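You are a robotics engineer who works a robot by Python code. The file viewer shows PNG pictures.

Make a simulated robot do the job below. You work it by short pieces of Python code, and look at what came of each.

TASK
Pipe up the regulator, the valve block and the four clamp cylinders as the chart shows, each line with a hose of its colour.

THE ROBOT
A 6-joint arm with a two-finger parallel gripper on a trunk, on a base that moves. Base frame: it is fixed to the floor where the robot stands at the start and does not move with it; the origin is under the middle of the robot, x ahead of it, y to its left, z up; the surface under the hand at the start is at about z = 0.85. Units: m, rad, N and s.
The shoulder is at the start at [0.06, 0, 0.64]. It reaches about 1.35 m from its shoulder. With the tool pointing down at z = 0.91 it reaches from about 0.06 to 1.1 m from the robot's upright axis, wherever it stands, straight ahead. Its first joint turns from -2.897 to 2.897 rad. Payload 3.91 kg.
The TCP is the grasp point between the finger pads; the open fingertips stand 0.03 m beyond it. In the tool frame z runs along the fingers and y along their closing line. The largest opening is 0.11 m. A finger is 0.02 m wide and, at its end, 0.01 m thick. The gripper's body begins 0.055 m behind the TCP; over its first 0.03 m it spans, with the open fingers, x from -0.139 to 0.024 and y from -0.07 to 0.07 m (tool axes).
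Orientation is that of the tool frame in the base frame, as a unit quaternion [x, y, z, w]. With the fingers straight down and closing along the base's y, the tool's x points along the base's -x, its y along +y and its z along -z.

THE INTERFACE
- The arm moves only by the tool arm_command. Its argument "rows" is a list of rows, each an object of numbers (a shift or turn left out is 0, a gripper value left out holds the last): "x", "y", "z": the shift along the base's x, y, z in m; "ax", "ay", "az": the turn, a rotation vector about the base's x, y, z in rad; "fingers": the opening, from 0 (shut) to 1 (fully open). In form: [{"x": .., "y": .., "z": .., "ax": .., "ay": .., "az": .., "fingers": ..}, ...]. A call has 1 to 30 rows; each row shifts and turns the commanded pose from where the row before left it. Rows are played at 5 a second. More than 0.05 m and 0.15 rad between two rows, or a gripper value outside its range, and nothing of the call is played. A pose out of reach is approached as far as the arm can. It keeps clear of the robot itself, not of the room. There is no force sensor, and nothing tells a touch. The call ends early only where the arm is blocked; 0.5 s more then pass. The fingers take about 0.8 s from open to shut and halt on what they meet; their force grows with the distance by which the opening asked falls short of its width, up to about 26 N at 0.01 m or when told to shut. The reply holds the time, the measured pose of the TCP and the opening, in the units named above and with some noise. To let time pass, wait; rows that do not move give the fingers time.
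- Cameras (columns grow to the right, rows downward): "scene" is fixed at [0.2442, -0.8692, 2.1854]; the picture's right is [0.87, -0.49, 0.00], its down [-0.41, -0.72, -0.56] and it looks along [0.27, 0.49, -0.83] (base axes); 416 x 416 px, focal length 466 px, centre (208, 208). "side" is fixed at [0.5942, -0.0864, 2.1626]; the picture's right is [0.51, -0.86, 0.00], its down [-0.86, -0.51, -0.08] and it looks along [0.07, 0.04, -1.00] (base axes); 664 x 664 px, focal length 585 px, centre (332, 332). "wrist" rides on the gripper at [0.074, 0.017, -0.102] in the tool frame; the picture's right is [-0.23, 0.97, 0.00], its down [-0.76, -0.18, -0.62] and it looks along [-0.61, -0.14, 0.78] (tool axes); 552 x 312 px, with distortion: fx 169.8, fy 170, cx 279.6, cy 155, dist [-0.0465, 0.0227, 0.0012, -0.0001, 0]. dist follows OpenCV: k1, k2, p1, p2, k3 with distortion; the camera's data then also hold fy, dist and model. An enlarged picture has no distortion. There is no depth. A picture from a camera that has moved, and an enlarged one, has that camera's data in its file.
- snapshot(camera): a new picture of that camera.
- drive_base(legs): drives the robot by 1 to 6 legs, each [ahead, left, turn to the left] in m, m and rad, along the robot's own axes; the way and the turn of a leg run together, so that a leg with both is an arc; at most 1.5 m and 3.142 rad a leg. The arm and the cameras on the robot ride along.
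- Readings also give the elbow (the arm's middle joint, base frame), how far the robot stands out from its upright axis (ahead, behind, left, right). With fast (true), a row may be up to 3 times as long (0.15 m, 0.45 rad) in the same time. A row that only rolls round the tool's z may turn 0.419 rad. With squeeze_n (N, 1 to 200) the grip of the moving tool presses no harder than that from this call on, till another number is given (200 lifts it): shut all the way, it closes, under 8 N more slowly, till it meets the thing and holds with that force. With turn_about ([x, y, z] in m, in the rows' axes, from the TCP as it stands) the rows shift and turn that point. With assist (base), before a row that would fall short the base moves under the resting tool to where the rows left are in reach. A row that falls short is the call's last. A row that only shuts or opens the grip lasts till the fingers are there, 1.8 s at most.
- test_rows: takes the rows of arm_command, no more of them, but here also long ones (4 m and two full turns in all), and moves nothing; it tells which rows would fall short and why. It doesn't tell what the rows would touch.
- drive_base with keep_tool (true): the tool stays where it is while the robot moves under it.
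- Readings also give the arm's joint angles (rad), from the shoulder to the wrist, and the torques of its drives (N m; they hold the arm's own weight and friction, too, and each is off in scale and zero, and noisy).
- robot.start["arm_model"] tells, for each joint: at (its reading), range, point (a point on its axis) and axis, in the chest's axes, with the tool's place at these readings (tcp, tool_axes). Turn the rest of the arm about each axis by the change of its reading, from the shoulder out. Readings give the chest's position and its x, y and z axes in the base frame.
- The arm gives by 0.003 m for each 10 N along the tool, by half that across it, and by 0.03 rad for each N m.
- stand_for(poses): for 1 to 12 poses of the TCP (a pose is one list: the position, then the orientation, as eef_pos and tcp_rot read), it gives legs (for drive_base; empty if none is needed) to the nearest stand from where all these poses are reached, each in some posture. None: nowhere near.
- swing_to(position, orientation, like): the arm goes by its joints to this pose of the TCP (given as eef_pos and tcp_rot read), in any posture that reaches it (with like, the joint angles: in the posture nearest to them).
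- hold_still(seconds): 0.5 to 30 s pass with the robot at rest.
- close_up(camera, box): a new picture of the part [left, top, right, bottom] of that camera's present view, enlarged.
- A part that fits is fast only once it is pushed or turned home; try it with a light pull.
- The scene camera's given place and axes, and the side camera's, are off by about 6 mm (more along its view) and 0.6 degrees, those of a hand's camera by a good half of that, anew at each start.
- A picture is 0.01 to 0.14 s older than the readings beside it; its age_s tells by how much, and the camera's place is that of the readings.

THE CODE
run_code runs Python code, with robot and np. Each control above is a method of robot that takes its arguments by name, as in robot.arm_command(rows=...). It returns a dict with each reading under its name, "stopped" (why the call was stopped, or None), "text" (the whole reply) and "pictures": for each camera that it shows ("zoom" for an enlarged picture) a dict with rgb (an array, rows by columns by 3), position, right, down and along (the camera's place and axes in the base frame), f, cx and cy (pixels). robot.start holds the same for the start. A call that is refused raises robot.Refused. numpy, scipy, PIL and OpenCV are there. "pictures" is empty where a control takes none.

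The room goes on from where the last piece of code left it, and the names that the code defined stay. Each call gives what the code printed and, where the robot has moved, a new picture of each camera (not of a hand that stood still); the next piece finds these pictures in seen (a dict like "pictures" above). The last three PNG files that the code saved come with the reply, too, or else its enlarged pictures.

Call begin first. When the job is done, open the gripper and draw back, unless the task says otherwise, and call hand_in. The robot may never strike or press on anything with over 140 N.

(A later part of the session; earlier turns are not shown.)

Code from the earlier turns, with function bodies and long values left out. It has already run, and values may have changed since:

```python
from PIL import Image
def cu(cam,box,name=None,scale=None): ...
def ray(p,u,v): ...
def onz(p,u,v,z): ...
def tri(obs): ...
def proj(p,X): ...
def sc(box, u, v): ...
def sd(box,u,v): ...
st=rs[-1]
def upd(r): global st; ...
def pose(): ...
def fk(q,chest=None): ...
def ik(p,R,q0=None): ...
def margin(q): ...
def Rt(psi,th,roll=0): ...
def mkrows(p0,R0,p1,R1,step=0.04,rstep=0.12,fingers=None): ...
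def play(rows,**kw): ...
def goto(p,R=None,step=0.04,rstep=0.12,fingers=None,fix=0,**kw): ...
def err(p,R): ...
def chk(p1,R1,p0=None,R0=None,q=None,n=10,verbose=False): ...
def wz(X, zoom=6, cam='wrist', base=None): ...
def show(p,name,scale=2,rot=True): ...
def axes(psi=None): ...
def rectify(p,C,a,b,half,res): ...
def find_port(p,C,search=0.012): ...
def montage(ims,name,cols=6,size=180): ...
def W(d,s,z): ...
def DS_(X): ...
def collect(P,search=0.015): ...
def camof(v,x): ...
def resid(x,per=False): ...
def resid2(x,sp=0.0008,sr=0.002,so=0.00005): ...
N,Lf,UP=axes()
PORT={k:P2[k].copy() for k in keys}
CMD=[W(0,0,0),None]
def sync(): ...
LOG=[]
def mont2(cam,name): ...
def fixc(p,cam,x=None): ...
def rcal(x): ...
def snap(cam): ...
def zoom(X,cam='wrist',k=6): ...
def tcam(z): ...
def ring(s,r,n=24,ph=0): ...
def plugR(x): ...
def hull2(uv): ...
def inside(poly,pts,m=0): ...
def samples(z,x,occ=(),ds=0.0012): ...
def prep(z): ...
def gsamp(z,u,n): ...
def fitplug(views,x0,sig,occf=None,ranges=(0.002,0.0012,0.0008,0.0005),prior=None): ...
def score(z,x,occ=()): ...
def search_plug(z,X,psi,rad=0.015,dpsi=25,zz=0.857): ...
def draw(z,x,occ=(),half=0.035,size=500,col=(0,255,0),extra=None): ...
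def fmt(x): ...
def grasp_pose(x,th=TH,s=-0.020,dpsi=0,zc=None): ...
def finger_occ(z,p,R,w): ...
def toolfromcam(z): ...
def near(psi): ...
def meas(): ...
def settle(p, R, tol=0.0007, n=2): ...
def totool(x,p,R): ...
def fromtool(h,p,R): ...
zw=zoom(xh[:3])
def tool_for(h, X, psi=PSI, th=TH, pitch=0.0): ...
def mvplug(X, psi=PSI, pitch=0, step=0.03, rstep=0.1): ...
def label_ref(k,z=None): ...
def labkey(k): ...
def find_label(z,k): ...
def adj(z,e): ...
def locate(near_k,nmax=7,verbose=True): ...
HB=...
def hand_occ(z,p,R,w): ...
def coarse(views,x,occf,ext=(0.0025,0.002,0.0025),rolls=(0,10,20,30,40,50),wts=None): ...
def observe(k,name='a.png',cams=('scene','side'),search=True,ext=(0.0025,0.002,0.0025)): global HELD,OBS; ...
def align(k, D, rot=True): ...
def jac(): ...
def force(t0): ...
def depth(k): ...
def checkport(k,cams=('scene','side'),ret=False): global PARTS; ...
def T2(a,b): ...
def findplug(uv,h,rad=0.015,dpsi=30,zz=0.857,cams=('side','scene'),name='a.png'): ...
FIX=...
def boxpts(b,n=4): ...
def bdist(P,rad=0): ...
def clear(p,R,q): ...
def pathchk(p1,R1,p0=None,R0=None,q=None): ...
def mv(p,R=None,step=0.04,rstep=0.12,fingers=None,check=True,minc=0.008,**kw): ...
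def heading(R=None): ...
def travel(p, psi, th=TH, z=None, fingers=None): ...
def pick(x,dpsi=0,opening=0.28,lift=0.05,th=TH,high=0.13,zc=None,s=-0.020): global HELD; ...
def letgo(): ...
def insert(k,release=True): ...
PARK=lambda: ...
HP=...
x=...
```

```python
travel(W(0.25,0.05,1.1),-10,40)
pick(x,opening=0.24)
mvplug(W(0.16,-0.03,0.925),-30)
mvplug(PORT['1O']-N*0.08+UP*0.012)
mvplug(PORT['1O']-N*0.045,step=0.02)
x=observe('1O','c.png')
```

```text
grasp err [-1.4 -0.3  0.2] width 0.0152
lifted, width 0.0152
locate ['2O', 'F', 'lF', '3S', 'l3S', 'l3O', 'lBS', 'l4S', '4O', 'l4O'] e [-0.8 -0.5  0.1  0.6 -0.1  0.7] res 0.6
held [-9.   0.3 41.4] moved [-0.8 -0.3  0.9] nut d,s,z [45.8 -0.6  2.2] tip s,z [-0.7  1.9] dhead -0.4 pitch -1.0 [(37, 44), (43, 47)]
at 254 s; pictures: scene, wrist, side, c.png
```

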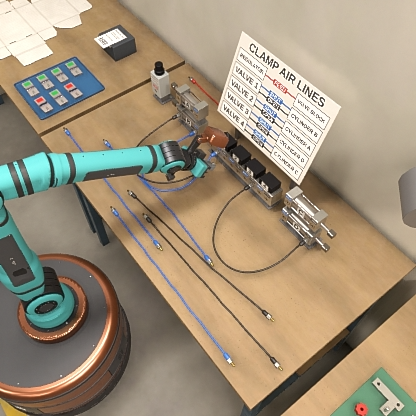

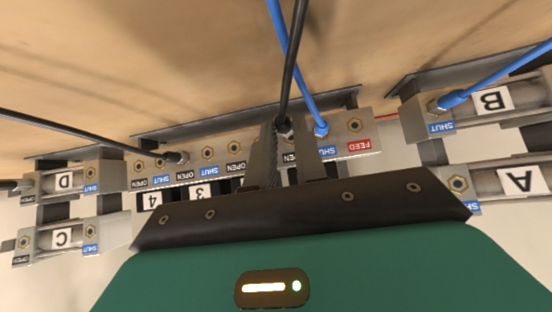

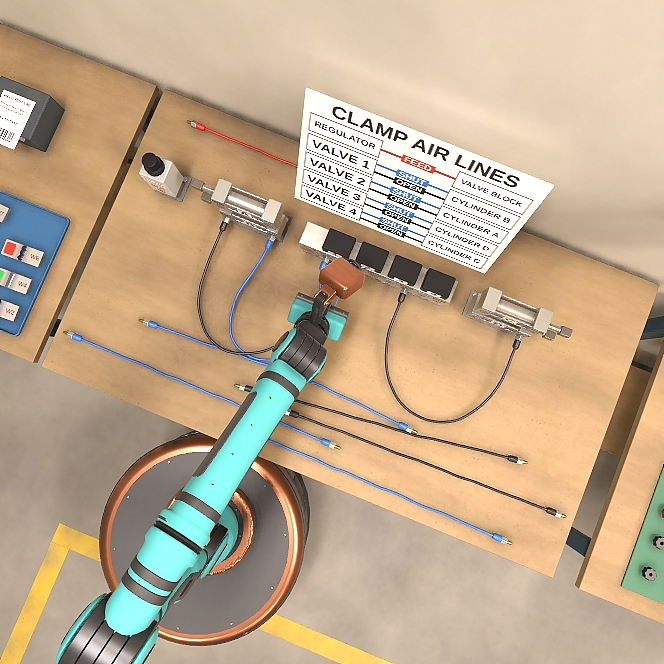

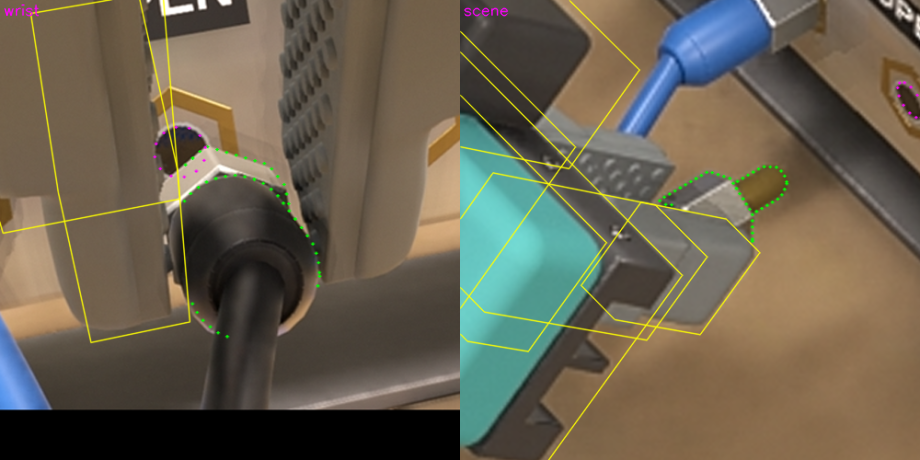

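```python
if insert('1O'):
    PARK()
    montage(checkport('1O'),'b.png',2,400)
```

```text
locate ['2O', 'l2O', 'F', 'lF', '3S', 'l3S', 'l3O', 'lBS', 'AS', 'l4S'] e [-0.5 -0.5 -0.   0.4  0.8  0.6] res 0.5
held [-8.6  0.3 40.8] moved [ 0.4  0.  -0.6] nut d,s,z [16.7 -0.3 -0.7] tip s,z [-0.3 -0.8] dhead -0.2 pitch -0.2 [(35, 43), (43, 45)]
locate ['2O', 'l2O', 'F', 'lF', '3S', 'l3S', 'l3O', 'lBS', 'AS', 'lAS', 'l4S'] e [ 1.5  0.3  1.1  0.6  0.6 -0.1] res 0.5
held [-8.7  0.3 41.1] moved [-0.1 -0.   0.2] nut d,s,z [16.8  0.2  1.1] tip s,z [0.1 1. ] dhead -0.3 pitch -0.4 [(39, 43), (41, 45)]
locate ['2O', 'l2O', 'F', 'lF', '3S', 'l3S', 'l3O', 'lBS', 'AS', 'l4S'] e [-0.4  0.1 -0.6  0.1  0.   0. ] res 0.5
held [-8.7  0.4 40.9] moved [ 0.   0.1 -0.1] nut d,s,z [16.8  0.6 -0.7] tip s,z [ 0.5 -0.8] dhead -0.2 pitch -0.3 [(40, 43), (44, 45)]
locate ['2O', 'l2O', 'F', 'lF', '3S', 'l3S', 'l3O', 'lBS', 'AS', 'lAS', 'l4S'] e [ 0.5  0.8 -0.4  0.6  0.3 -0.1] res 0.7
held [-8.7  0.4 40.9] moved [ 0.   0.1 -0.1] nut d,s,z [16.  -0.4  0.2] tip s,z [-0.5  0.1] dhead -0.1 pitch -0.3 [(38, 42), (42, 45)]
in [ 9.4 -0.3  0.3] [4.2 0.9 1.4]
0.001 [ 5.4 -0.2  0.3] [10.3  2.1  3. ]
-0.003 [ 1.7 -0.2  0.3] [10.4  1.1  1.2]
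-0.005 [ 0.3 -0.2  0.3] [10.7  0.7  1.1]
-0.007 [ 0.1 -0.2  0.3] [19.6  0.6  3.1]
pull [ 0.1 -0.2  0.2] [-9.9  2.4  2.1]
1O nut d,s,z [-0.5  0.3 -0.3] dhead 0.0 pitch 1.5 [(64, 83), (73, 82)]
at 272 s; pictures: scene, wrist, side, a.png, b.png
```

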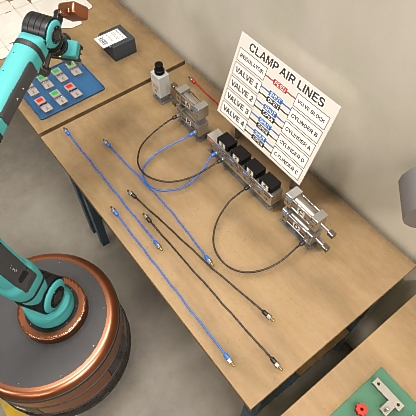

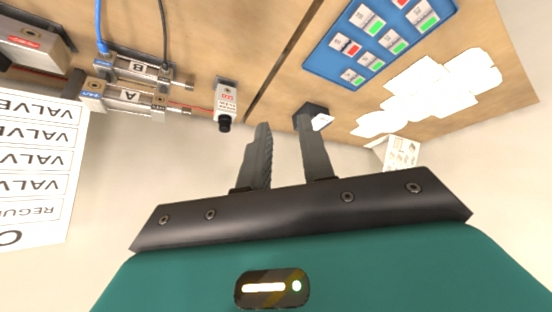

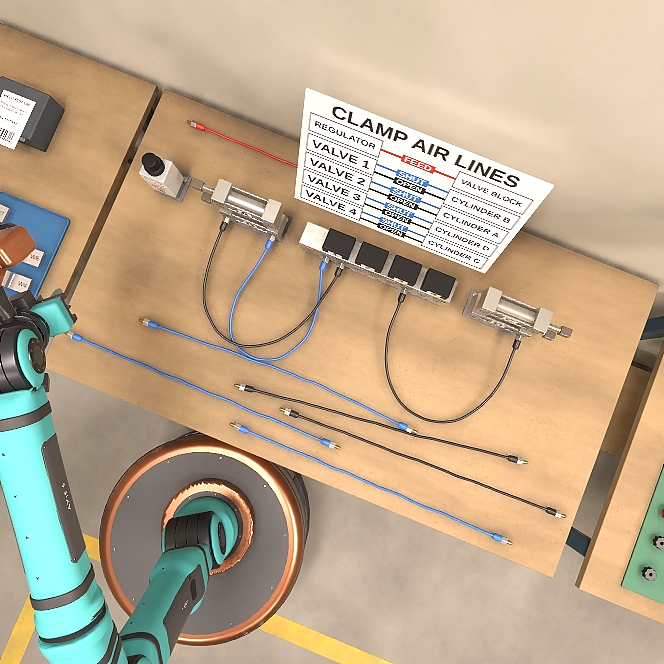

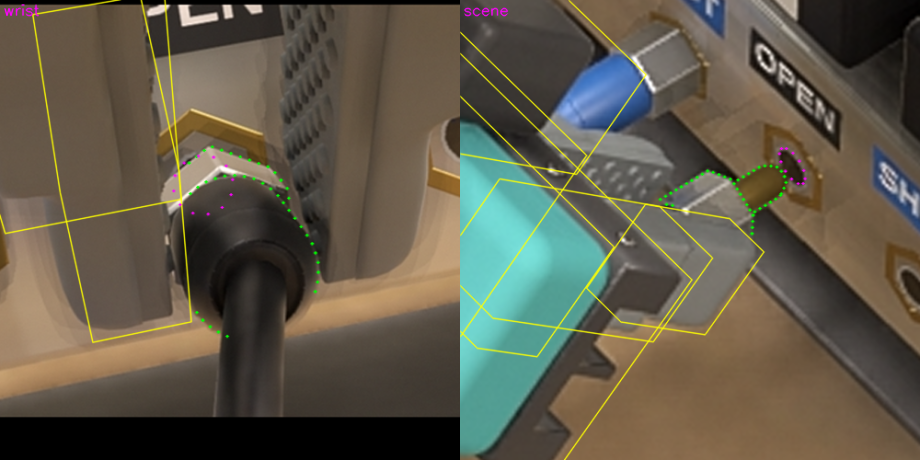

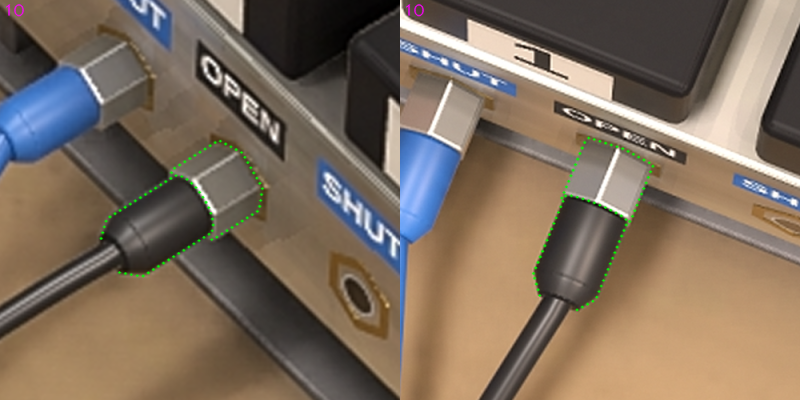

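```python
x=findplug((409,429),-85)
```

```text
8.6 [ 0.5869 -0.2942  0.8557] dsz [ 0.2797 -0.2558  0.8557] head -87.9 pitch -1.1 roll 11 [(98, 107), (69, 107)]
at 272 s; pictures: a.png
```

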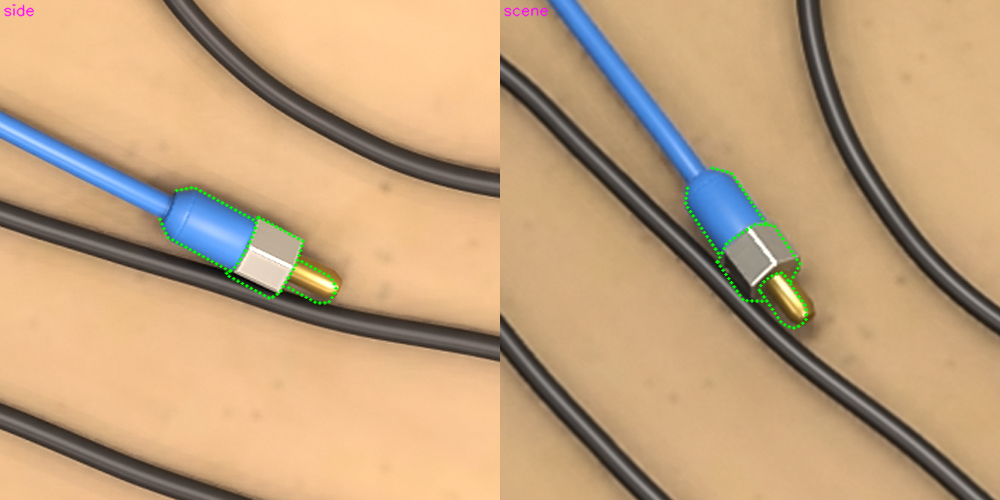

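```python
xr=findplug((194,124),99,name=None)
def allclear(p,R,q):
    pts=fk(q)[2];t=np.linspace(0,1,20)[:,None]
    return [(round(a,3),b) for a,b in [bdist(HP@R.T+p),bdist(pts[5][None],0.065),bdist(pts[3]+(pts[5]-pts[3])*t,0.055),bdist(pts[1]+(pts[3]-pts[1])*t,0.07)]]
c=xr[:3]-plugR(xr)[:,0]*0.02
for th in (0,10,20):
    for roll in (-8,0,8,15):
        R=Rt(98.8,th,roll);p=c-R[:,2]*0.025;q,e=ik(p,R)
        print(th,roll,np.round(R[:,2],2),np.round(q,2),round(e,4),np.round(fk(q)[2][3],2),allclear(p,R,q))
cu('side',[130,50,250,170],'a.png',1.3);cu('scene',[165,45,235,115],'b.png',2)
```

```text
7.3 [0.9346 0.4876 0.8573] dsz [-0.1792  0.4663  0.8573] head 98.8 pitch 1.1 roll 36 [(102, 109), (82, 98)]
0 -8 [ 0.14  0.02 -0.99] [-0.5   0.7   0.    0.92 -0.05  1.39 -1.22] 0.0 [0.42 0.2  1.07] [(np.float64(0.026), 'wall'), (np.float64(0.038), 'wall'), (np.float64(0.013), 'knob'), (np.float64(0.01), 'table')]
0 0 [-0.  0. -1.] [-0.49  0.78  0.    0.78 -0.    1.59 -1.23] 0.0 [0.46 0.21 1.03] [(np.float64(0.015), 'wall'), (np.float64(0.006), 'wall'), (np.float64(0.009), 'knob'), (np.float64(-0.02), 'table')]
0 8 [-0.14 -0.02 -0.99] [-0.48  0.88  0.    0.6   0.05  1.8  -1.24] 0.0 [0.49 0.22 0.98] [(np.float64(0.0), 'wall'), (np.float64(-0.026), 'wall'), (np.float64(-0.016), 'wall'), (np.float64(-0.057), 'table')]
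0 15 [-0.26 -0.04 -0.97] [-0.47  1.01  0.    0.35  0.09  2.03 -1.22] 0.0 [0.53 0.24 0.92] [(np.float64(0.0), 'wall'), (np.float64(-0.054), 'wall'), (np.float64(-0.047), 'rodAB'), (np.float64(-0.07), 'table')]
10 -8 [ 0.11  0.19 -0.98] [-0.46  0.67  0.    0.98  0.13  1.31 -1.3 ] 0.0 [0.42 0.18 1.08] [(np.float64(0.025), 'wall'), (np.float64(0.037), 'wall'), (np.float64(0.02), 'rodAB'), (np.float64(0.018), 'table')]
10 0 [-0.03  0.17 -0.98] [-0.45  0.74  0.    0.85  0.17  1.5  -1.28] 0.0 [0.45 0.19 1.05] [(np.float64(0.014), 'wall'), (np.float64(0.005), 'wall'), (np.float64(0.011), 'AB'), (np.float64(-0.009), 'table')]
10 8 [-0.16  0.15 -0.98] [-0.44  0.83  0.    0.69  0.21  1.7  -1.25] 0.0 [0.48 0.2  1.01] [(np.float64(0.0), 'wall'), (np.float64(-0.026), 'wall'), (np.float64(-0.016), 'wall'), (np.float64(-0.042), 'table')]
10 15 [-0.28  0.13 -0.95] [-0.44  0.93  0.    0.52  0.25  1.89 -1.21] 0.0 [0.52 0.21 0.96] [(np.float64(0.0), 'wall'), (np.float64(-0.053), 'wall'), (np.float64(-0.043), 'wall'), (np.float64(-0.07), 'table')]
20 -8 [ 0.08  0.36 -0.93] [-0.42  0.65  0.    1.04  0.32  1.25 -1.4 ] 0.0 [0.42 0.16 1.09] [(np.float64(0.024), 'wall'), (np.float64(0.035), 'wall'), (np.float64(0.007), 'AB'), (np.float64(0.024), 'table')]
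20 0 [-0.05  0.34 -0.94] [-0.41  0.71  0.    0.92  0.34  1.43 -1.34] 0.0 [0.45 0.17 1.06] [(np.float64(0.014), 'wall'), (np.float64(0.005), 'wall'), (np.float64(-0.001), 'AB'), (np.float64(-0.001), 'table')]
20 8 [-0.18  0.32 -0.93] [-0.41  0.79  0.    0.78  0.37  1.61 -1.29] 0.0 [0.48 0.18 1.02] [(np.float64(0.0), 'wall'), (np.float64(-0.025), 'wall'), (np.float64(-0.017), 'AB'), (np.float64(-0.029), 'table')]
20 15 [-0.29  0.3  -0.91] [-0.4   0.87  0.    0.65  0.41  1.78 -1.22] 0.0 [0.5  0.19 0.99] [(np.float64(0.0), 'wall'), (np.float64(-0.051), 'wall'), (np.float64(-0.041), 'wall'), (np.float64(-0.058), 'table')]
at 272 s; pictures: a.png, b.png
```

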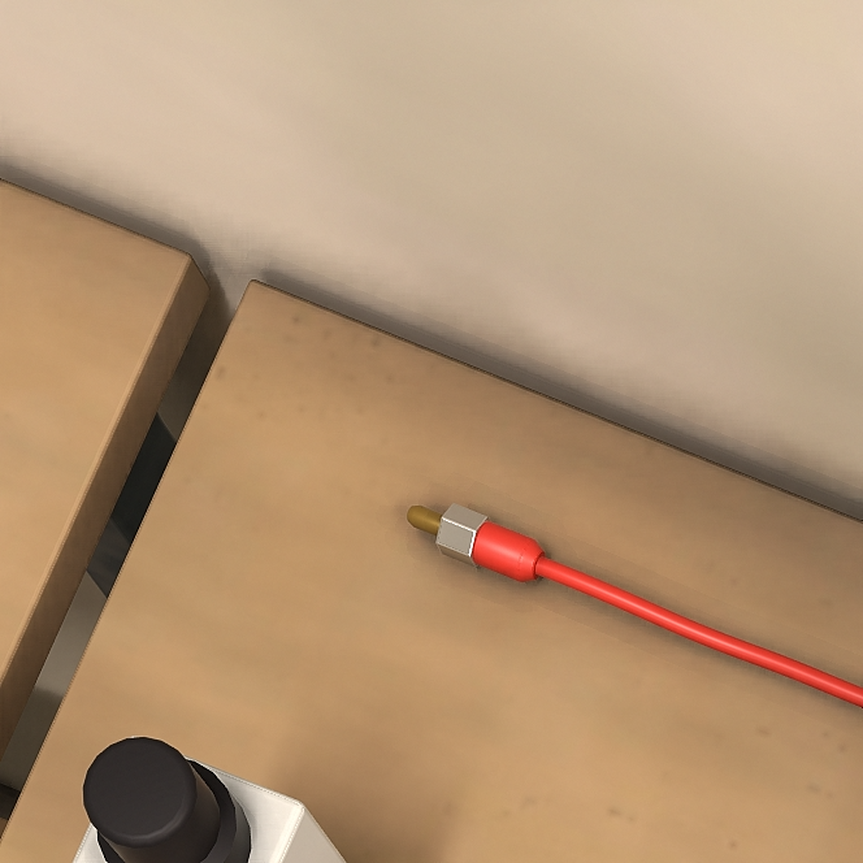

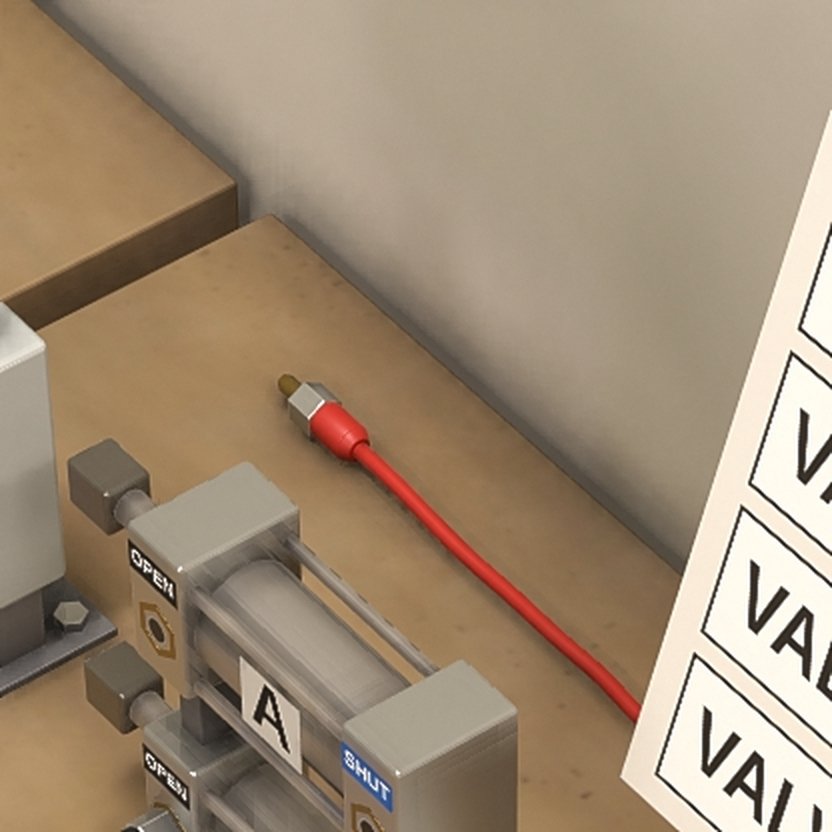

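```python
print('neighbour corner',T2(sc([165,45,235,115],236,185),(0,130+190*120/863,50+255*120/863)))
FIX['wall']=((-0.6,-0.24),(-2,2),(0,3));FIX['ntable']=((-0.24,0.46),(0.565,1.5),(0.81,0.89));FB=np.array(list(FIX.values()));FN=list(FIX)
GP=np.array([0,0,0.027])
def gpose(d,s_,z,h,th,roll=0):
    R=Rt(h,th,roll);return W(d,s_,z)-R@GP,R
dsz=DS_(xr[:3]-plugR(xr)[:,0]*0.021)
RW=[gpose(0.1,0.42,1.2,70,20),gpose(dsz[0]+0.04,dsz[1],1.1,98.8,8,-8),gpose(dsz[0],dsz[1],0.94,98.8,8,-8),gpose(dsz[0],dsz[1],0.8575,98.8,8,-8),gpose(-0.175,0.446,0.98,98.8,8,-8),gpose(-0.15,0.47,1.15,90,20,-15),gpose(-0.125,0.50,1.33,65,55,0),gpose(-0.10,0.515,1.48,42,90),gpose(0.0,0.52,1.53,42,90),gpose(0.13,0.50,1.53,42,90)]
p0,R0=CMD;q=None
for p1,R1 in RW:
    q,m,e,w,c=pathchk(p1,R1,p0,R0,q);print(np.round(q,2),round(m,2),round(e,4),round(w,2),c);p0,R0=p1,R1
mv(*RW[0],fingers=0.21);mv(*RW[1]);mv(*RW[2],step=0.02)
cu('scene',[20,40,220,240],'a.png',2.2)
zw=zoom(xr[:3],k=3);show(draw(zw,xr,half=0.05),'b.png',1,False);print(LOG[-1])
```

```text
neighbour corner (array([-0.2347,  0.5829,  0.8469]), np.float64(0.0002))
[-0.51  0.18  0.    1.09  0.22  1.6  -0.67] 0.41 0.0 1.32 (np.float64(0.17039186137024007), 'table', 'upper')
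[-0.48  0.85  0.    0.16  0.09  1.95 -1.21] 0.06 0.0011 1.61 (np.float64(-0.04422136406647738), 'table', 'upper')
[-0.47  1.28  0.   -0.46  0.11  2.13 -1.2 ] -0.49 0.0 2.07 (np.float64(-0.07), 'table', 'upper')
[-0.47  1.44  0.   -0.64  0.11  2.16 -1.2 ] -0.68 0.0 2.15 (np.float64(-0.055), 'table', 'fore')
[-0.47  1.2   0.   -0.35  0.1   2.11 -1.2 ] -0.62 0.0 2.11 (np.float64(-0.07), 'table', 'upper')
[-0.48  0.84  0.    0.11  0.2   1.8  -1.06] -0.34 0.0 1.8 (np.float64(-0.07), 'table', 'upper')
[-0.43  0.7   0.    0.16  0.56  1.45 -0.51] 0.13 0.0095 1.45 (np.float64(-0.02598611564474418), 'table', 'upper')
[-0.54  0.38  0.    0.68  0.38  0.54 -0.33] 0.13 0.0 0.54 (np.float64(0.010462757455300176), 'table', 'upper')
[-0.61  0.24  0.    0.78  0.24  0.56 -0.2 ] 0.69 0.0 0.54 (np.float64(0.13220851923339846), 'table', 'upper')
[-0.69 -0.    0.    1.09  0.1   0.49 -0.09] 0.84 0.0 0.49 (np.float64(0.17605490430929066), 'table', 'upper')
Traceback (most recent call last):
  File "code42", line 12, in <module>
    mv(*RW[0],fingers=0.21);mv(*RW[1]);mv(*RW[2],step=0.02)
                            ~~^^^^^^^^
  File "code27", line 30, in mv
    if m<0.04 or e>1e-3 or w<0.12 or c[0]<minc: raise RuntimeError(f'path bad {q} margin {m} err {e} wrist {w} clear {c}')
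                                                ^^^^^^^^^^^^^^^^^^^^^^^^^^^^^^^^^^^^^^^^^^^^^^^^^^^^^^^^^^^^^^^^^^^^^^^^^^
RuntimeError: path bad [-0.4808  0.8479  0.      0.1624  0.094   1.9505 -1.2105] margin 0.0566378265206231 err 0.0008121151353488866 wrist 1.608509474089803 clear (np.float64(-0.043928422267701925), 'table', 'upper')
at 275 s; pictures: scene, wrist, side
```

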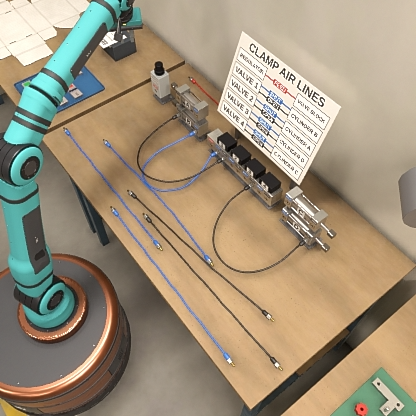

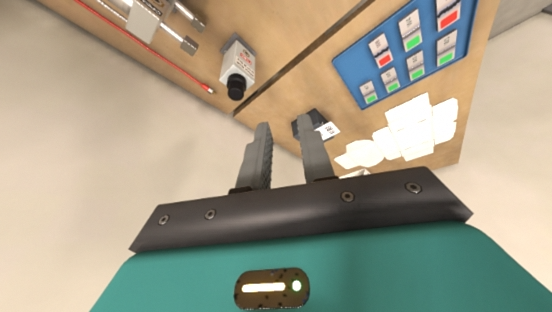

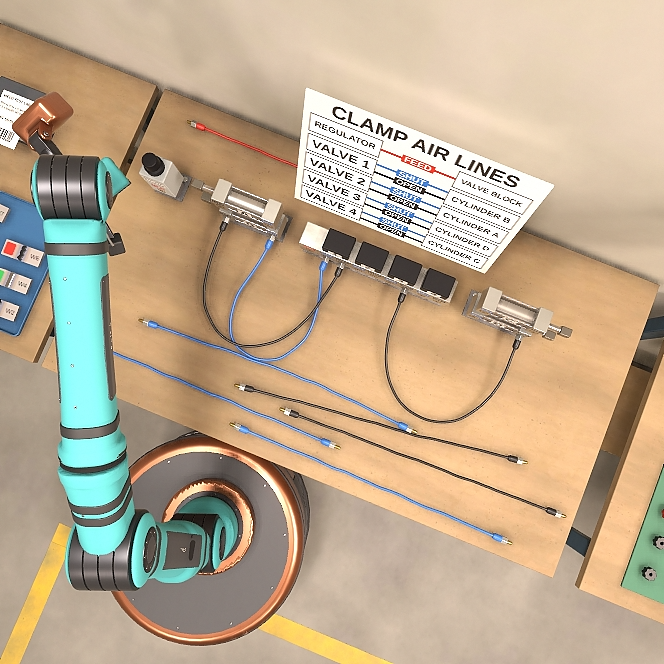

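```python
FIX['ntable']=((-0.24,0.46),(0.565,1.5),(0.81,0.85));FB=np.array(list(FIX.values()));FN=list(FIX)
q00=np.array([-0.46,0.6,0,1.0,0.13,1.3,-1.2])
for d,s_,z in [(dsz[0],dsz[1],0.8575),(dsz[0],dsz[1],0.88),(dsz[0]+0.005,dsz[1],0.92),(-0.165,0.45,1.0),(-0.15,0.47,1.1)]:
    out=[]
    for th in (8,20):
      for roll in (-8,-14,-20,-28,-36,-45,-55):
        p,R=gpose(d,s_,z,98.8,th,roll);q,e=ik(p,R,q00);c=clear(p,R,q);out.append(f"{th},{roll}:{c[0]:.3f}{c[2][0]}")
    print(z,' '.join(out))
```

```text
0.8575 8,-8:0.016h 8,-14:0.024f 8,-20:0.014f 8,-28:-0.012w 8,-36:-0.033w 8,-45:-0.047w 8,-55:-0.048w 20,-8:0.009f 20,-14:0.010f 20,-20:0.009f 20,-28:-0.004w 20,-36:-0.032w 20,-45:-0.058w 20,-55:-0.054w
0.88 8,-8:0.016h 8,-14:0.025h 8,-20:0.029h 8,-28:0.007w 8,-36:-0.013w 8,-45:-0.034w 8,-55:-0.042w 20,-8:0.014h 20,-14:0.023h 20,-20:0.026f 20,-28:0.014h 20,-36:-0.011w 20,-45:-0.036w 20,-55:-0.054w
0.92 8,-8:0.017u 8,-14:0.030h 8,-20:0.030h 8,-28:0.012h 8,-36:0.000h 8,-45:0.000h 8,-55:-0.021w 20,-8:0.019h 20,-14:0.028h 20,-20:0.031h 20,-28:0.016h 20,-36:0.009h 20,-45:0.000h 20,-55:-0.022w
1.0 8,-8:0.007u 8,-14:0.033u 8,-20:0.049h 8,-28:0.041h 8,-36:0.029h 8,-45:0.015h 8,-55:0.000h 20,-8:0.022u 20,-14:0.037h 20,-20:0.046h 20,-28:0.041h 20,-36:0.029h 20,-45:0.015h 20,-55:0.001h
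1.1 8,-8:-0.044u 8,-14:-0.012u 8,-20:0.032u 8,-28:0.068u 8,-36:0.090h 8,-45:0.099h 8,-55:0.082h 20,-8:-0.031u 20,-14:0.019u 20,-20:0.048u 20,-28:0.073h 20,-36:0.085h 20,-45:0.094h 20,-55:0.079h
at 275 s; pictures: none, as the robot has not moved
```

```python
RW=[gpose(-0.02,0.44,1.17,90,12,-22),gpose(-0.15,0.45,1.1,98.8,8,-30),gpose(-0.168,0.446,1.0,98.8,8,-20),gpose(dsz[0]+0.003,dsz[1],0.90,98.8,8,-13),gpose(dsz[0],dsz[1],0.8575,98.8,8,-9),
gpose(dsz[0]+0.003,dsz[1],0.90,98.8,8,-13),gpose(-0.168,0.45,1.0,98.8,12,-20),gpose(-0.15,0.47,1.13,95,22,-32),gpose(-0.125,0.50,1.30,70,55,-25),gpose(-0.10,0.515,1.48,42,92),gpose(0.0,0.52,1.53,42,90),gpose(0.13,0.50,1.53,42,90)]
p0,R0=CMD;q=None
for p1,R1 in RW:
    q,m,e,w,c=pathchk(p1,R1,p0,R0,q);print(np.round(q,2),round(m,2),round(e,4),round(w,2),c);p0,R0=p1,R1
for i in range(4): mv(*RW[i],step=0.02)
cu('scene',[20,40,220,240],'a.png',2.2)
zw=zoom(xr[:3],k=3);p,R=toolfromcam(zw);show(draw(zw,xr,half=0.06,extra=np.array([p+R@GP])),'b.png',1,False);print(LOG[-1],st['joint torques'])
```

```text
[-0.55  0.32  0.    0.98 -0.01  1.41 -1.06] 0.45 0.0 1.41 (np.float64(0.13455331027563425), 'table', 'upper')
[-0.51  0.5   0.    0.86 -0.05  1.24 -1.25] 0.64 0.0 1.24 (np.float64(0.07986337066125551), 'table', 'upper')
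[-0.49  0.57  0.    0.9   0.02  1.3  -1.26] 0.71 0.0 1.26 (np.float64(0.045799231229151444), 'wall', 'hand')
[-0.47  0.62  0.    0.98  0.06  1.28 -1.28] 0.72 0.0 1.28 (np.float64(0.026404398972247917), 'wall', 'hand')
[-0.47  0.66  0.    0.99  0.09  1.3  -1.28] 0.7 0.0 1.29 (np.float64(0.01732385575026449), 'wall', 'hand')
[-0.47  0.62  0.    0.98  0.06  1.28 -1.28] 0.72 0.0 1.28 (np.float64(0.021836583425446116), 'wall', 'hand')
[-0.47  0.56  0.    0.92  0.1   1.27 -1.3 ] 0.73 0.0 1.27 (np.float64(0.032529041883461784), 'wall', 'hand')
[-0.49  0.47  0.    0.87  0.17  1.15 -1.3 ] 0.77 0.0 1.15 (np.float64(0.0539575706524007), 'wall', 'hand')
[-0.47  0.46  0.    0.69  0.45  1.07 -1.  ] 0.65 0.0 1.07 (np.float64(0.0869388657098921), 'table', 'upper')
[-0.54  0.36  0.    0.73  0.43  0.48 -0.38] 0.67 0.0 0.48 (np.float64(0.09759736798741478), 'table', 'upper')
[-0.61  0.24  0.    0.78  0.24  0.56 -0.2 ] 0.72 0.0 0.5 (np.float64(0.13572710919709688), 'table', 'upper')
[-0.69 -0.01  0.    1.09  0.1   0.49 -0.09] 0.84 0.0 0.49 (np.float64(0.17674139091111263), 'table', 'upper')
[-4.3418 -1.839   2.448   0.3341  0.0024 -0.0158] [-0.1, -54.26, 0.93, -21.09, -0.44, -0.44, 0.18]
at 282 s; pictures: scene, wrist, side, a.png, b.png
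```

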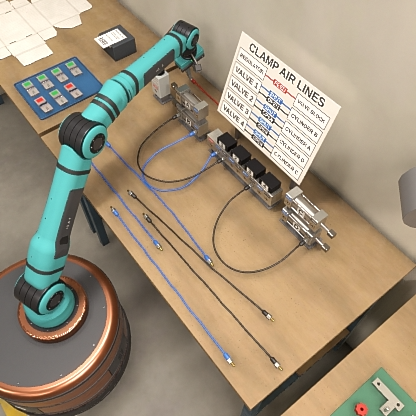

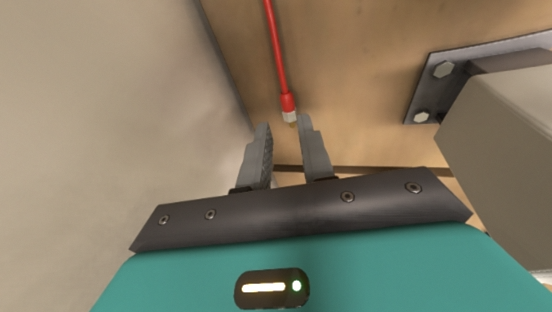

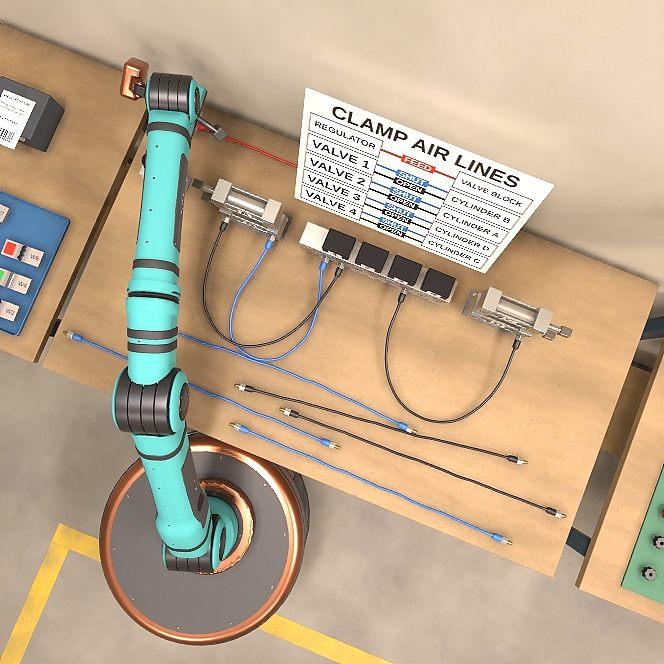

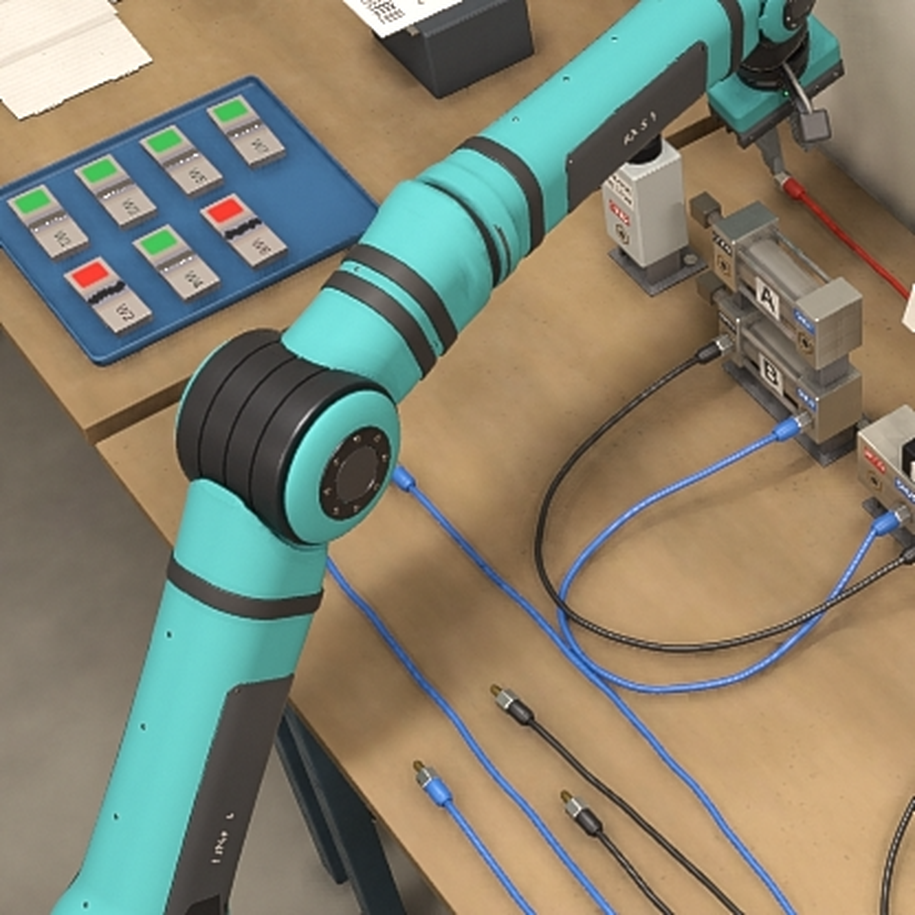

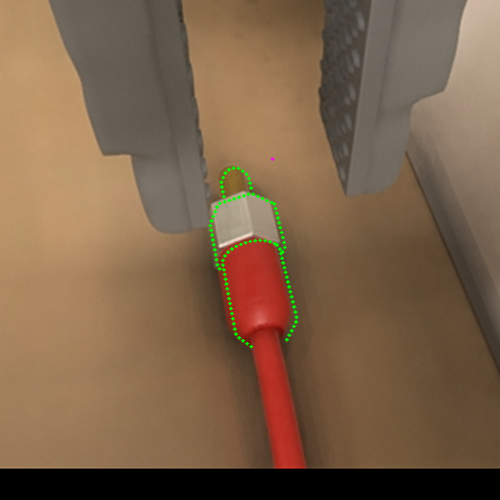

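```python
pgr,Rgr=gpose(dsz[0]+0.001,dsz[1],0.8578,98.8,8,-9)
e=meas()[0]-CMD[0];print(e*1000)
mv(pgr+UP*0.018-0.7*e,Rgr,step=0.01);pm=meas()[0];print((pm-pgr)*1000,st['joint torques'])
e=pm-CMD[0];mv(pgr+UP*0.005-e,Rgr,step=0.005);pm=meas()[0];print((pm-pgr)*1000,st['joint torques'])
e=pm-CMD[0];mv(pgr-e,Rgr,step=0.005);pm=meas()[0];print((pm-pgr)*1000,st['joint torques'])
play([dict(fingers=0.0)]);play([dict(x=0.0)]);pc,Rc_=meas();print((pc-pgr)*1000,st['grip_width'],st['joint torques'])
HELD=totool(xr,pc,Rc_);print(HELD[0])
mv(*RW[5],step=0.015);print(st['grip_width'])
zw=zoom(CMD[0]+CMD[1]@GP,k=4);show(zw,'b.png',1.5)
```

```text
[-3.462  -1.398   2.4895]
[ 0.6265 -0.6677 19.3316] [0.4, -56.31, 0.7, -21.62, -0.24, -0.2, 0.1]
[-1.8831  0.2474  4.167 ] [0.32, -56.09, 0.87, -21.21, -0.31, -0.31, 0.13]
[0.1732 0.2252 0.6052] [0.56, -55.26, 0.66, -21.23, -0.26, -0.35, 0.1]
[0.7433 0.5563 1.0109] 0.0149 [0.04, -56.26, 0.78, -21.12, -0.28, -0.33, 0.15]
[-0.0198  0.0001  0.0316]
0.0149
at 287 s; pictures: scene, wrist, side, b.png
```

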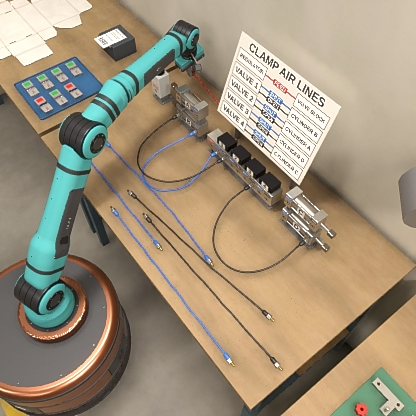

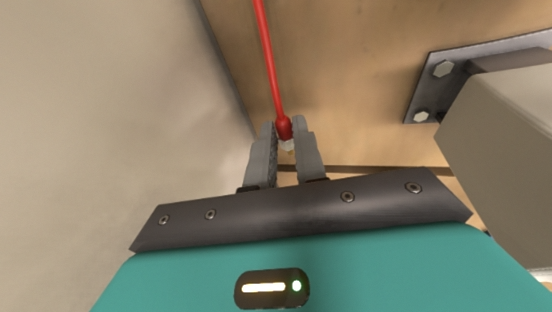

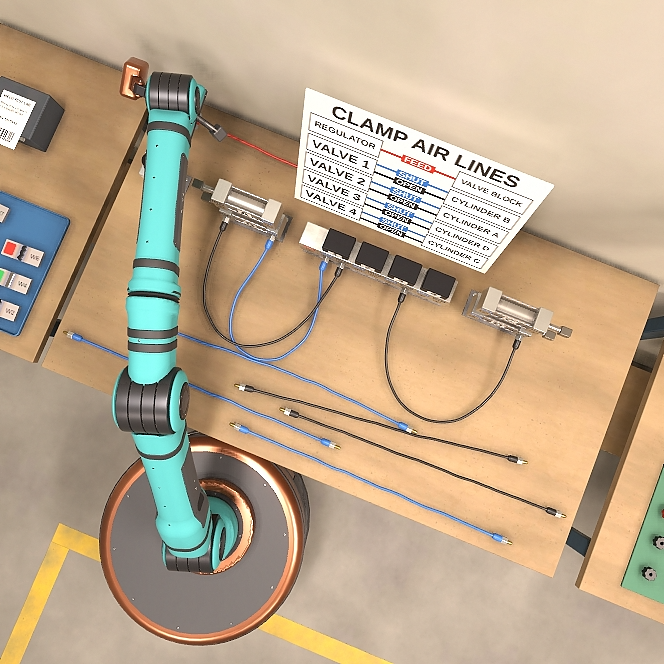

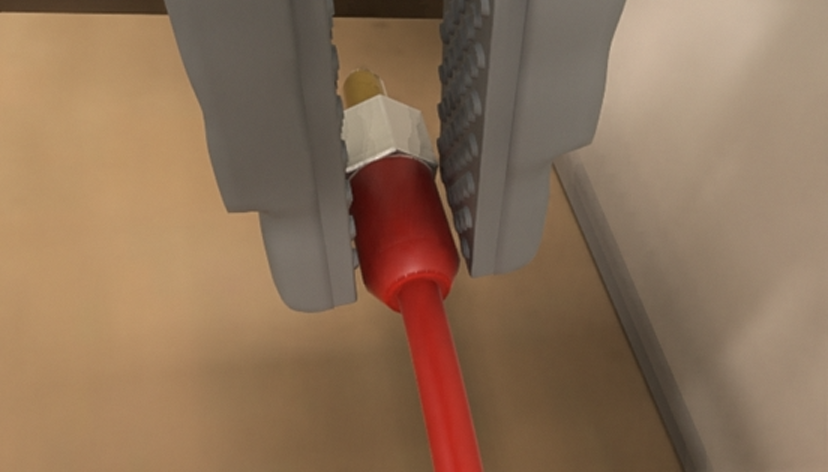

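```python
def gripview():
    return robot.close_up(camera='wrist',box=[238,102,330,154])['pictures']['zoom']['rgb'][::-1,::-1]
g=[gripview()]
mv(*RW[6],step=0.02,rstep=0.06);g.append(gripview())
mv(*RW[7],step=0.02,rstep=0.06);g.append(gripview());print(st['grip_width'])
mv(*RW[8],step=0.02,rstep=0.06);g.append(gripview());print(st['grip_width'])
Image.fromarray(np.vstack([np.hstack(g[:2]),np.hstack(g[2:])])).save('a.png')
```

```text
0.0149
0.0149
at 293 s; pictures: scene, wrist, side, a.png
```

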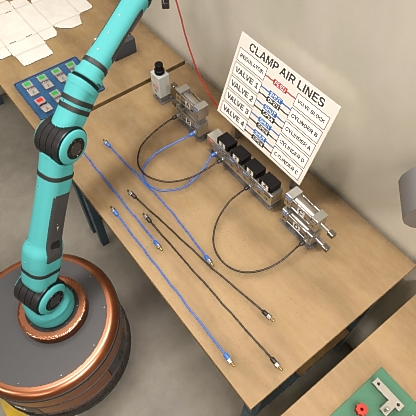

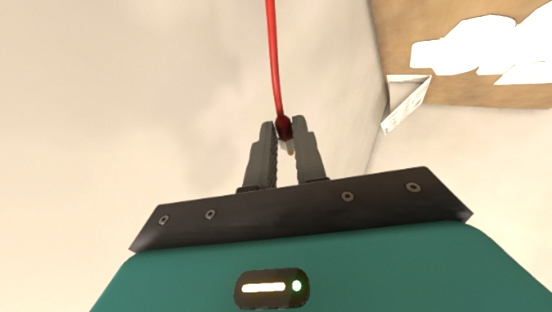

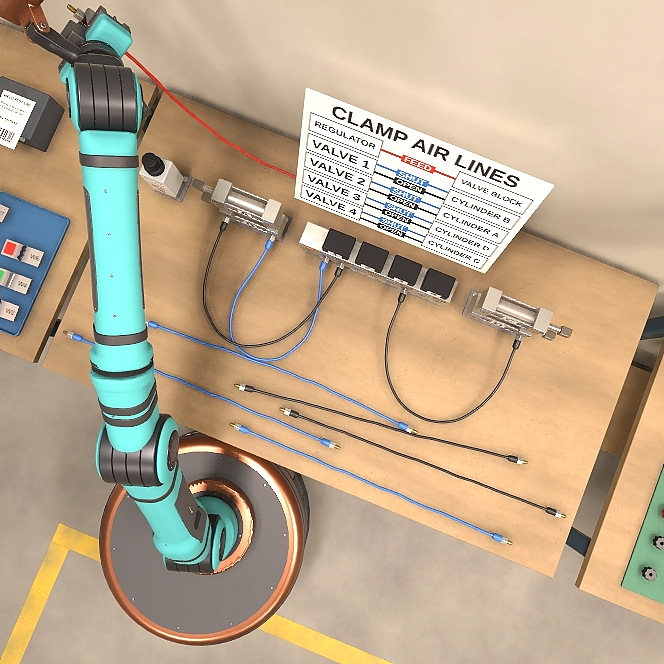

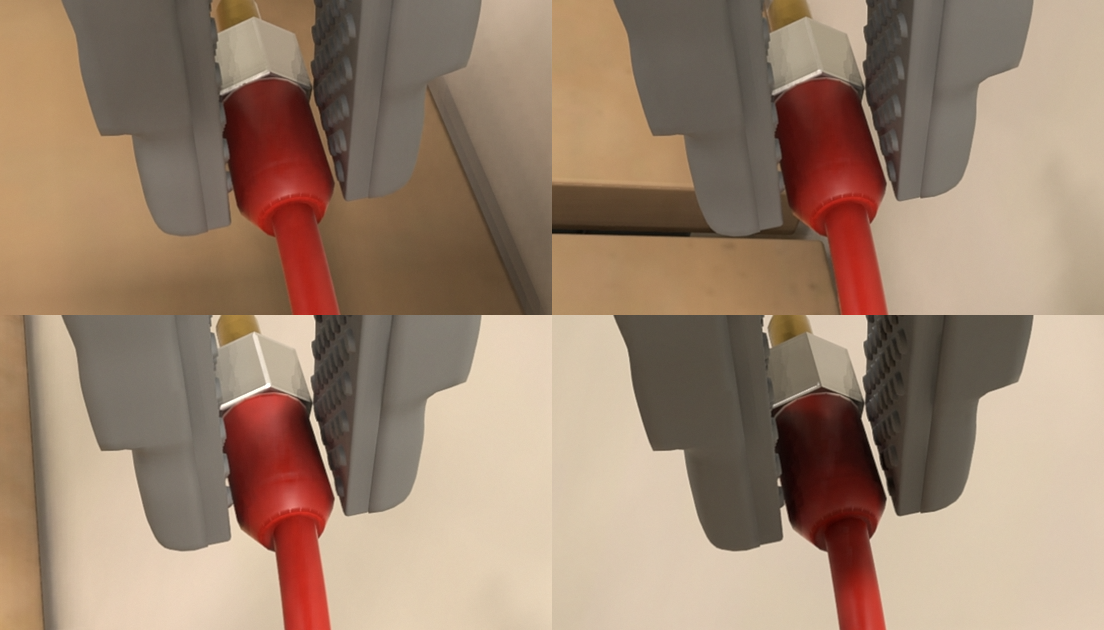

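```python
mv(*RW[9],step=0.015,rstep=0.06);print(st['grip_width'],st['joint torques'])
cu('side',[100,40,340,280],'a.png',1.2);cu('scene',[130,0,260,130],'b.png',1.8)
```

```text
0.0149 [-0.19, -40.18, 1.0, -18.45, -0.31, -1.33, 0.09]
at 297 s; pictures: scene, wrist, side, a.png, b.png
```

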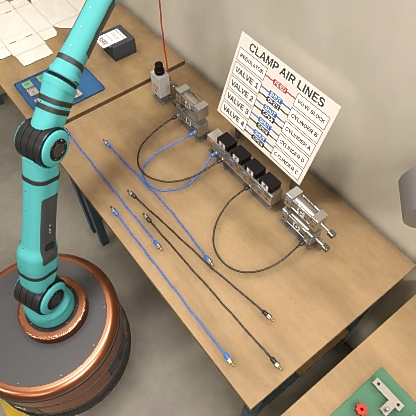

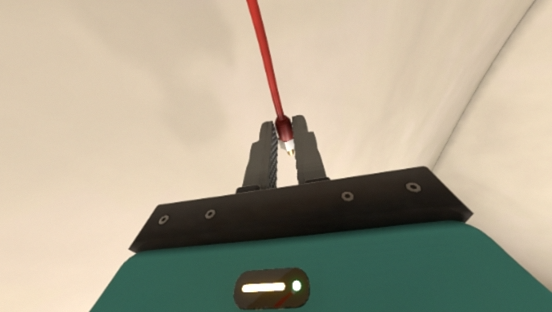

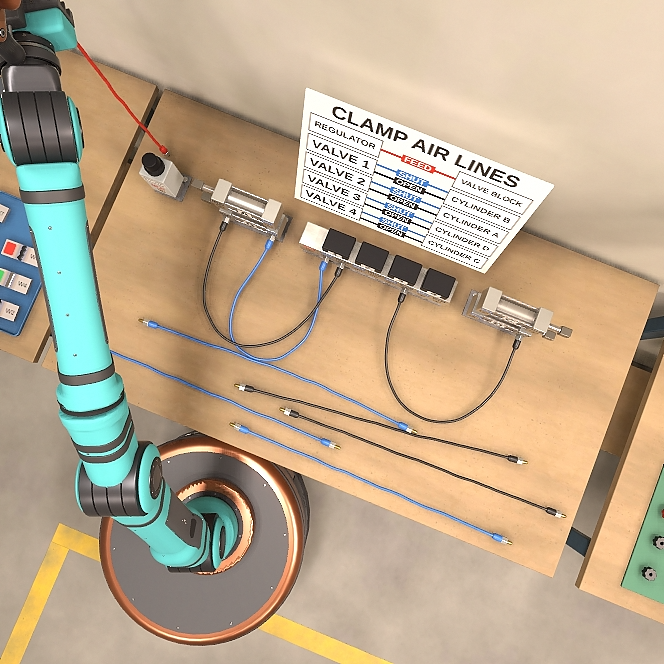

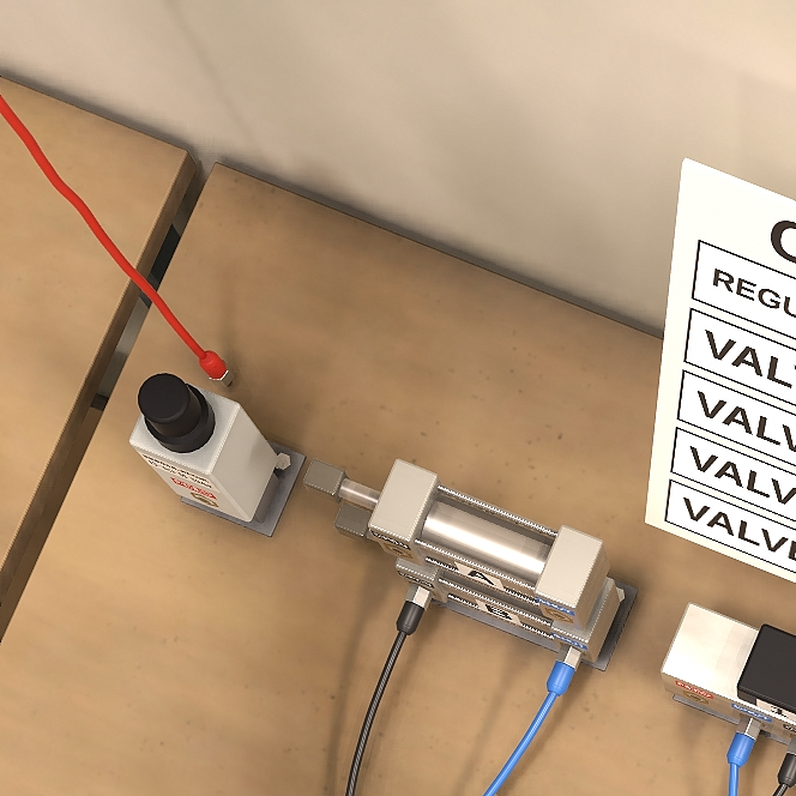

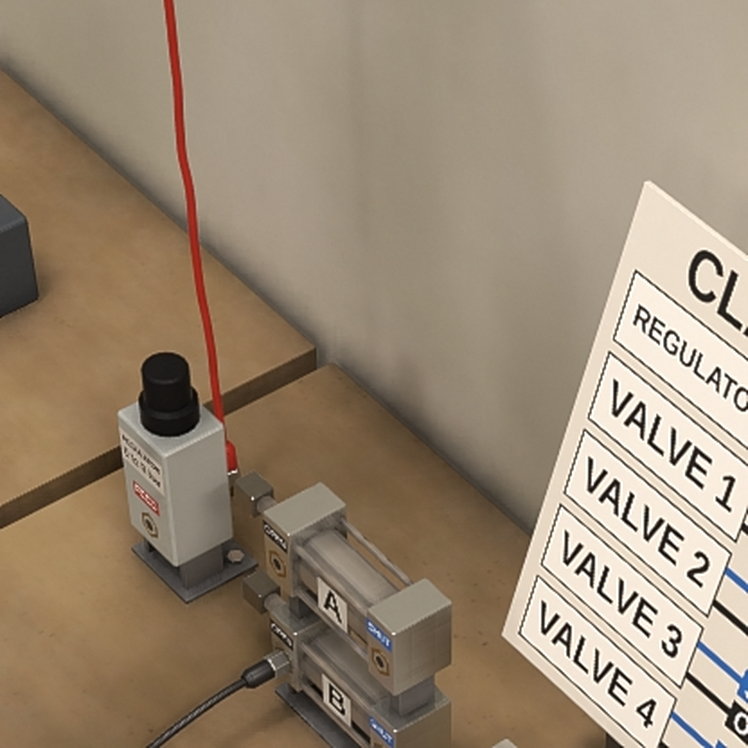

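```python
mv(*gpose(-0.095,0.53,1.52,42,95),step=0.01,rstep=0.05)
upd(robot.hold_still(seconds=1.0))
mv(*gpose(0.03,0.53,1.54,40,90),step=0.012,rstep=0.05)
mv(*gpose(0.11,0.50,1.53,30,85),step=0.012,rstep=0.05)
upd(robot.hold_still(seconds=1.5));print(st['grip_width'])
LW=[gpose(0.11,0.495,1.47,10,75),gpose(0.17,0.38,1.38,-20,60),gpose(0.21,0.22,1.22,-50,40),gpose(0.20,0.07,1.04,-60,22),gpose(0.165,-0.035,0.90,-55,9)]
p0,R0=CMD;q=None
for p1,R1 in LW:
    q,m,e,w,c=pathchk(p1,R1,p0,R0,q);print(np.round(q,2),round(m,2),round(e,4),round(w,2),c);p0,R0=p1,R1
```

```text
0.0146
[-0.87  0.11  0.    0.96 -0.82  1.02  0.72] 0.92 0.0 0.77 (np.float64(0.19921823788748483), 'table', 'upper')
[-0.87  0.03  0.    1.12 -0.95  1.5   1.03] 0.5 0.0 1.14 (np.float64(0.20362479949835222), 'table', 'upper')
[-0.61 -0.08  0.    1.43 -0.7   1.68  1.36] 0.33 0.0 1.54 (np.float64(0.21489334102597313), 'table', 'upper')
[-0.22 -0.12  0.    1.73 -0.37  1.41  1.3 ] 0.37 0.0 1.41 (np.float64(0.1932145732401043), 'AB', 'hand')
[ 0.05  0.    0.    1.84 -0.13  1.2   0.95] 0.64 0.0 1.2 (np.float64(0.09016417848108298), 'valve', 'hand')
at 307 s; pictures: scene, wrist, side
```

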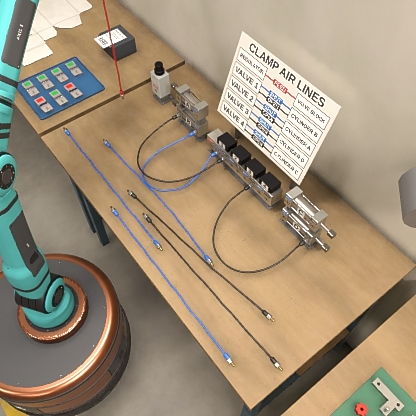

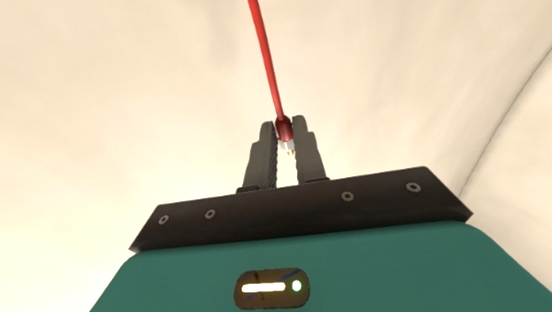

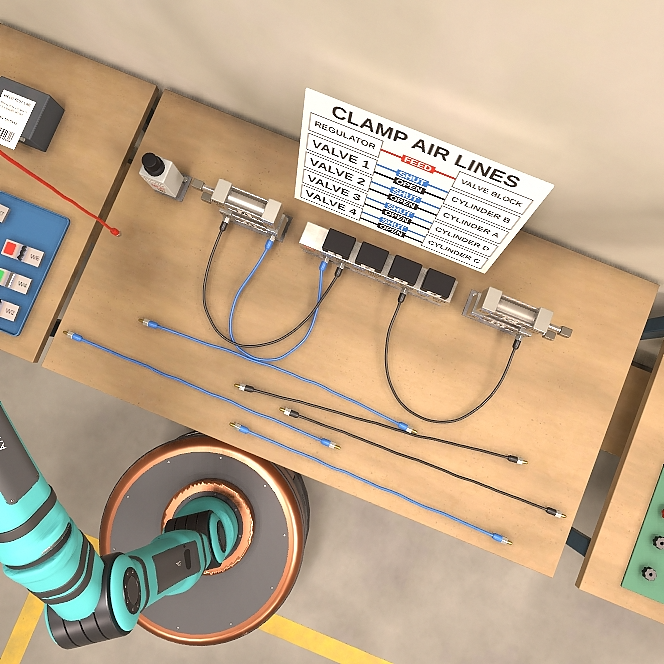

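```python
LW=[gpose(0.115,0.49,1.485,15,80),gpose(0.14,0.44,1.45,0,70)]+LW[1:]
ims=[]
for i,(p1,R1) in enumerate(LW):
    mv(p1,R1,step=0.018,rstep=0.06)
    if i in (1,2,3): ims.append((str(i),snap('scene')['rgb'][20:260,40:280]))
montage(ims,'a.png',3,400);print(st['grip_width'])
```

```text
0.013
at 323 s; pictures: scene, wrist, side, a.png
```

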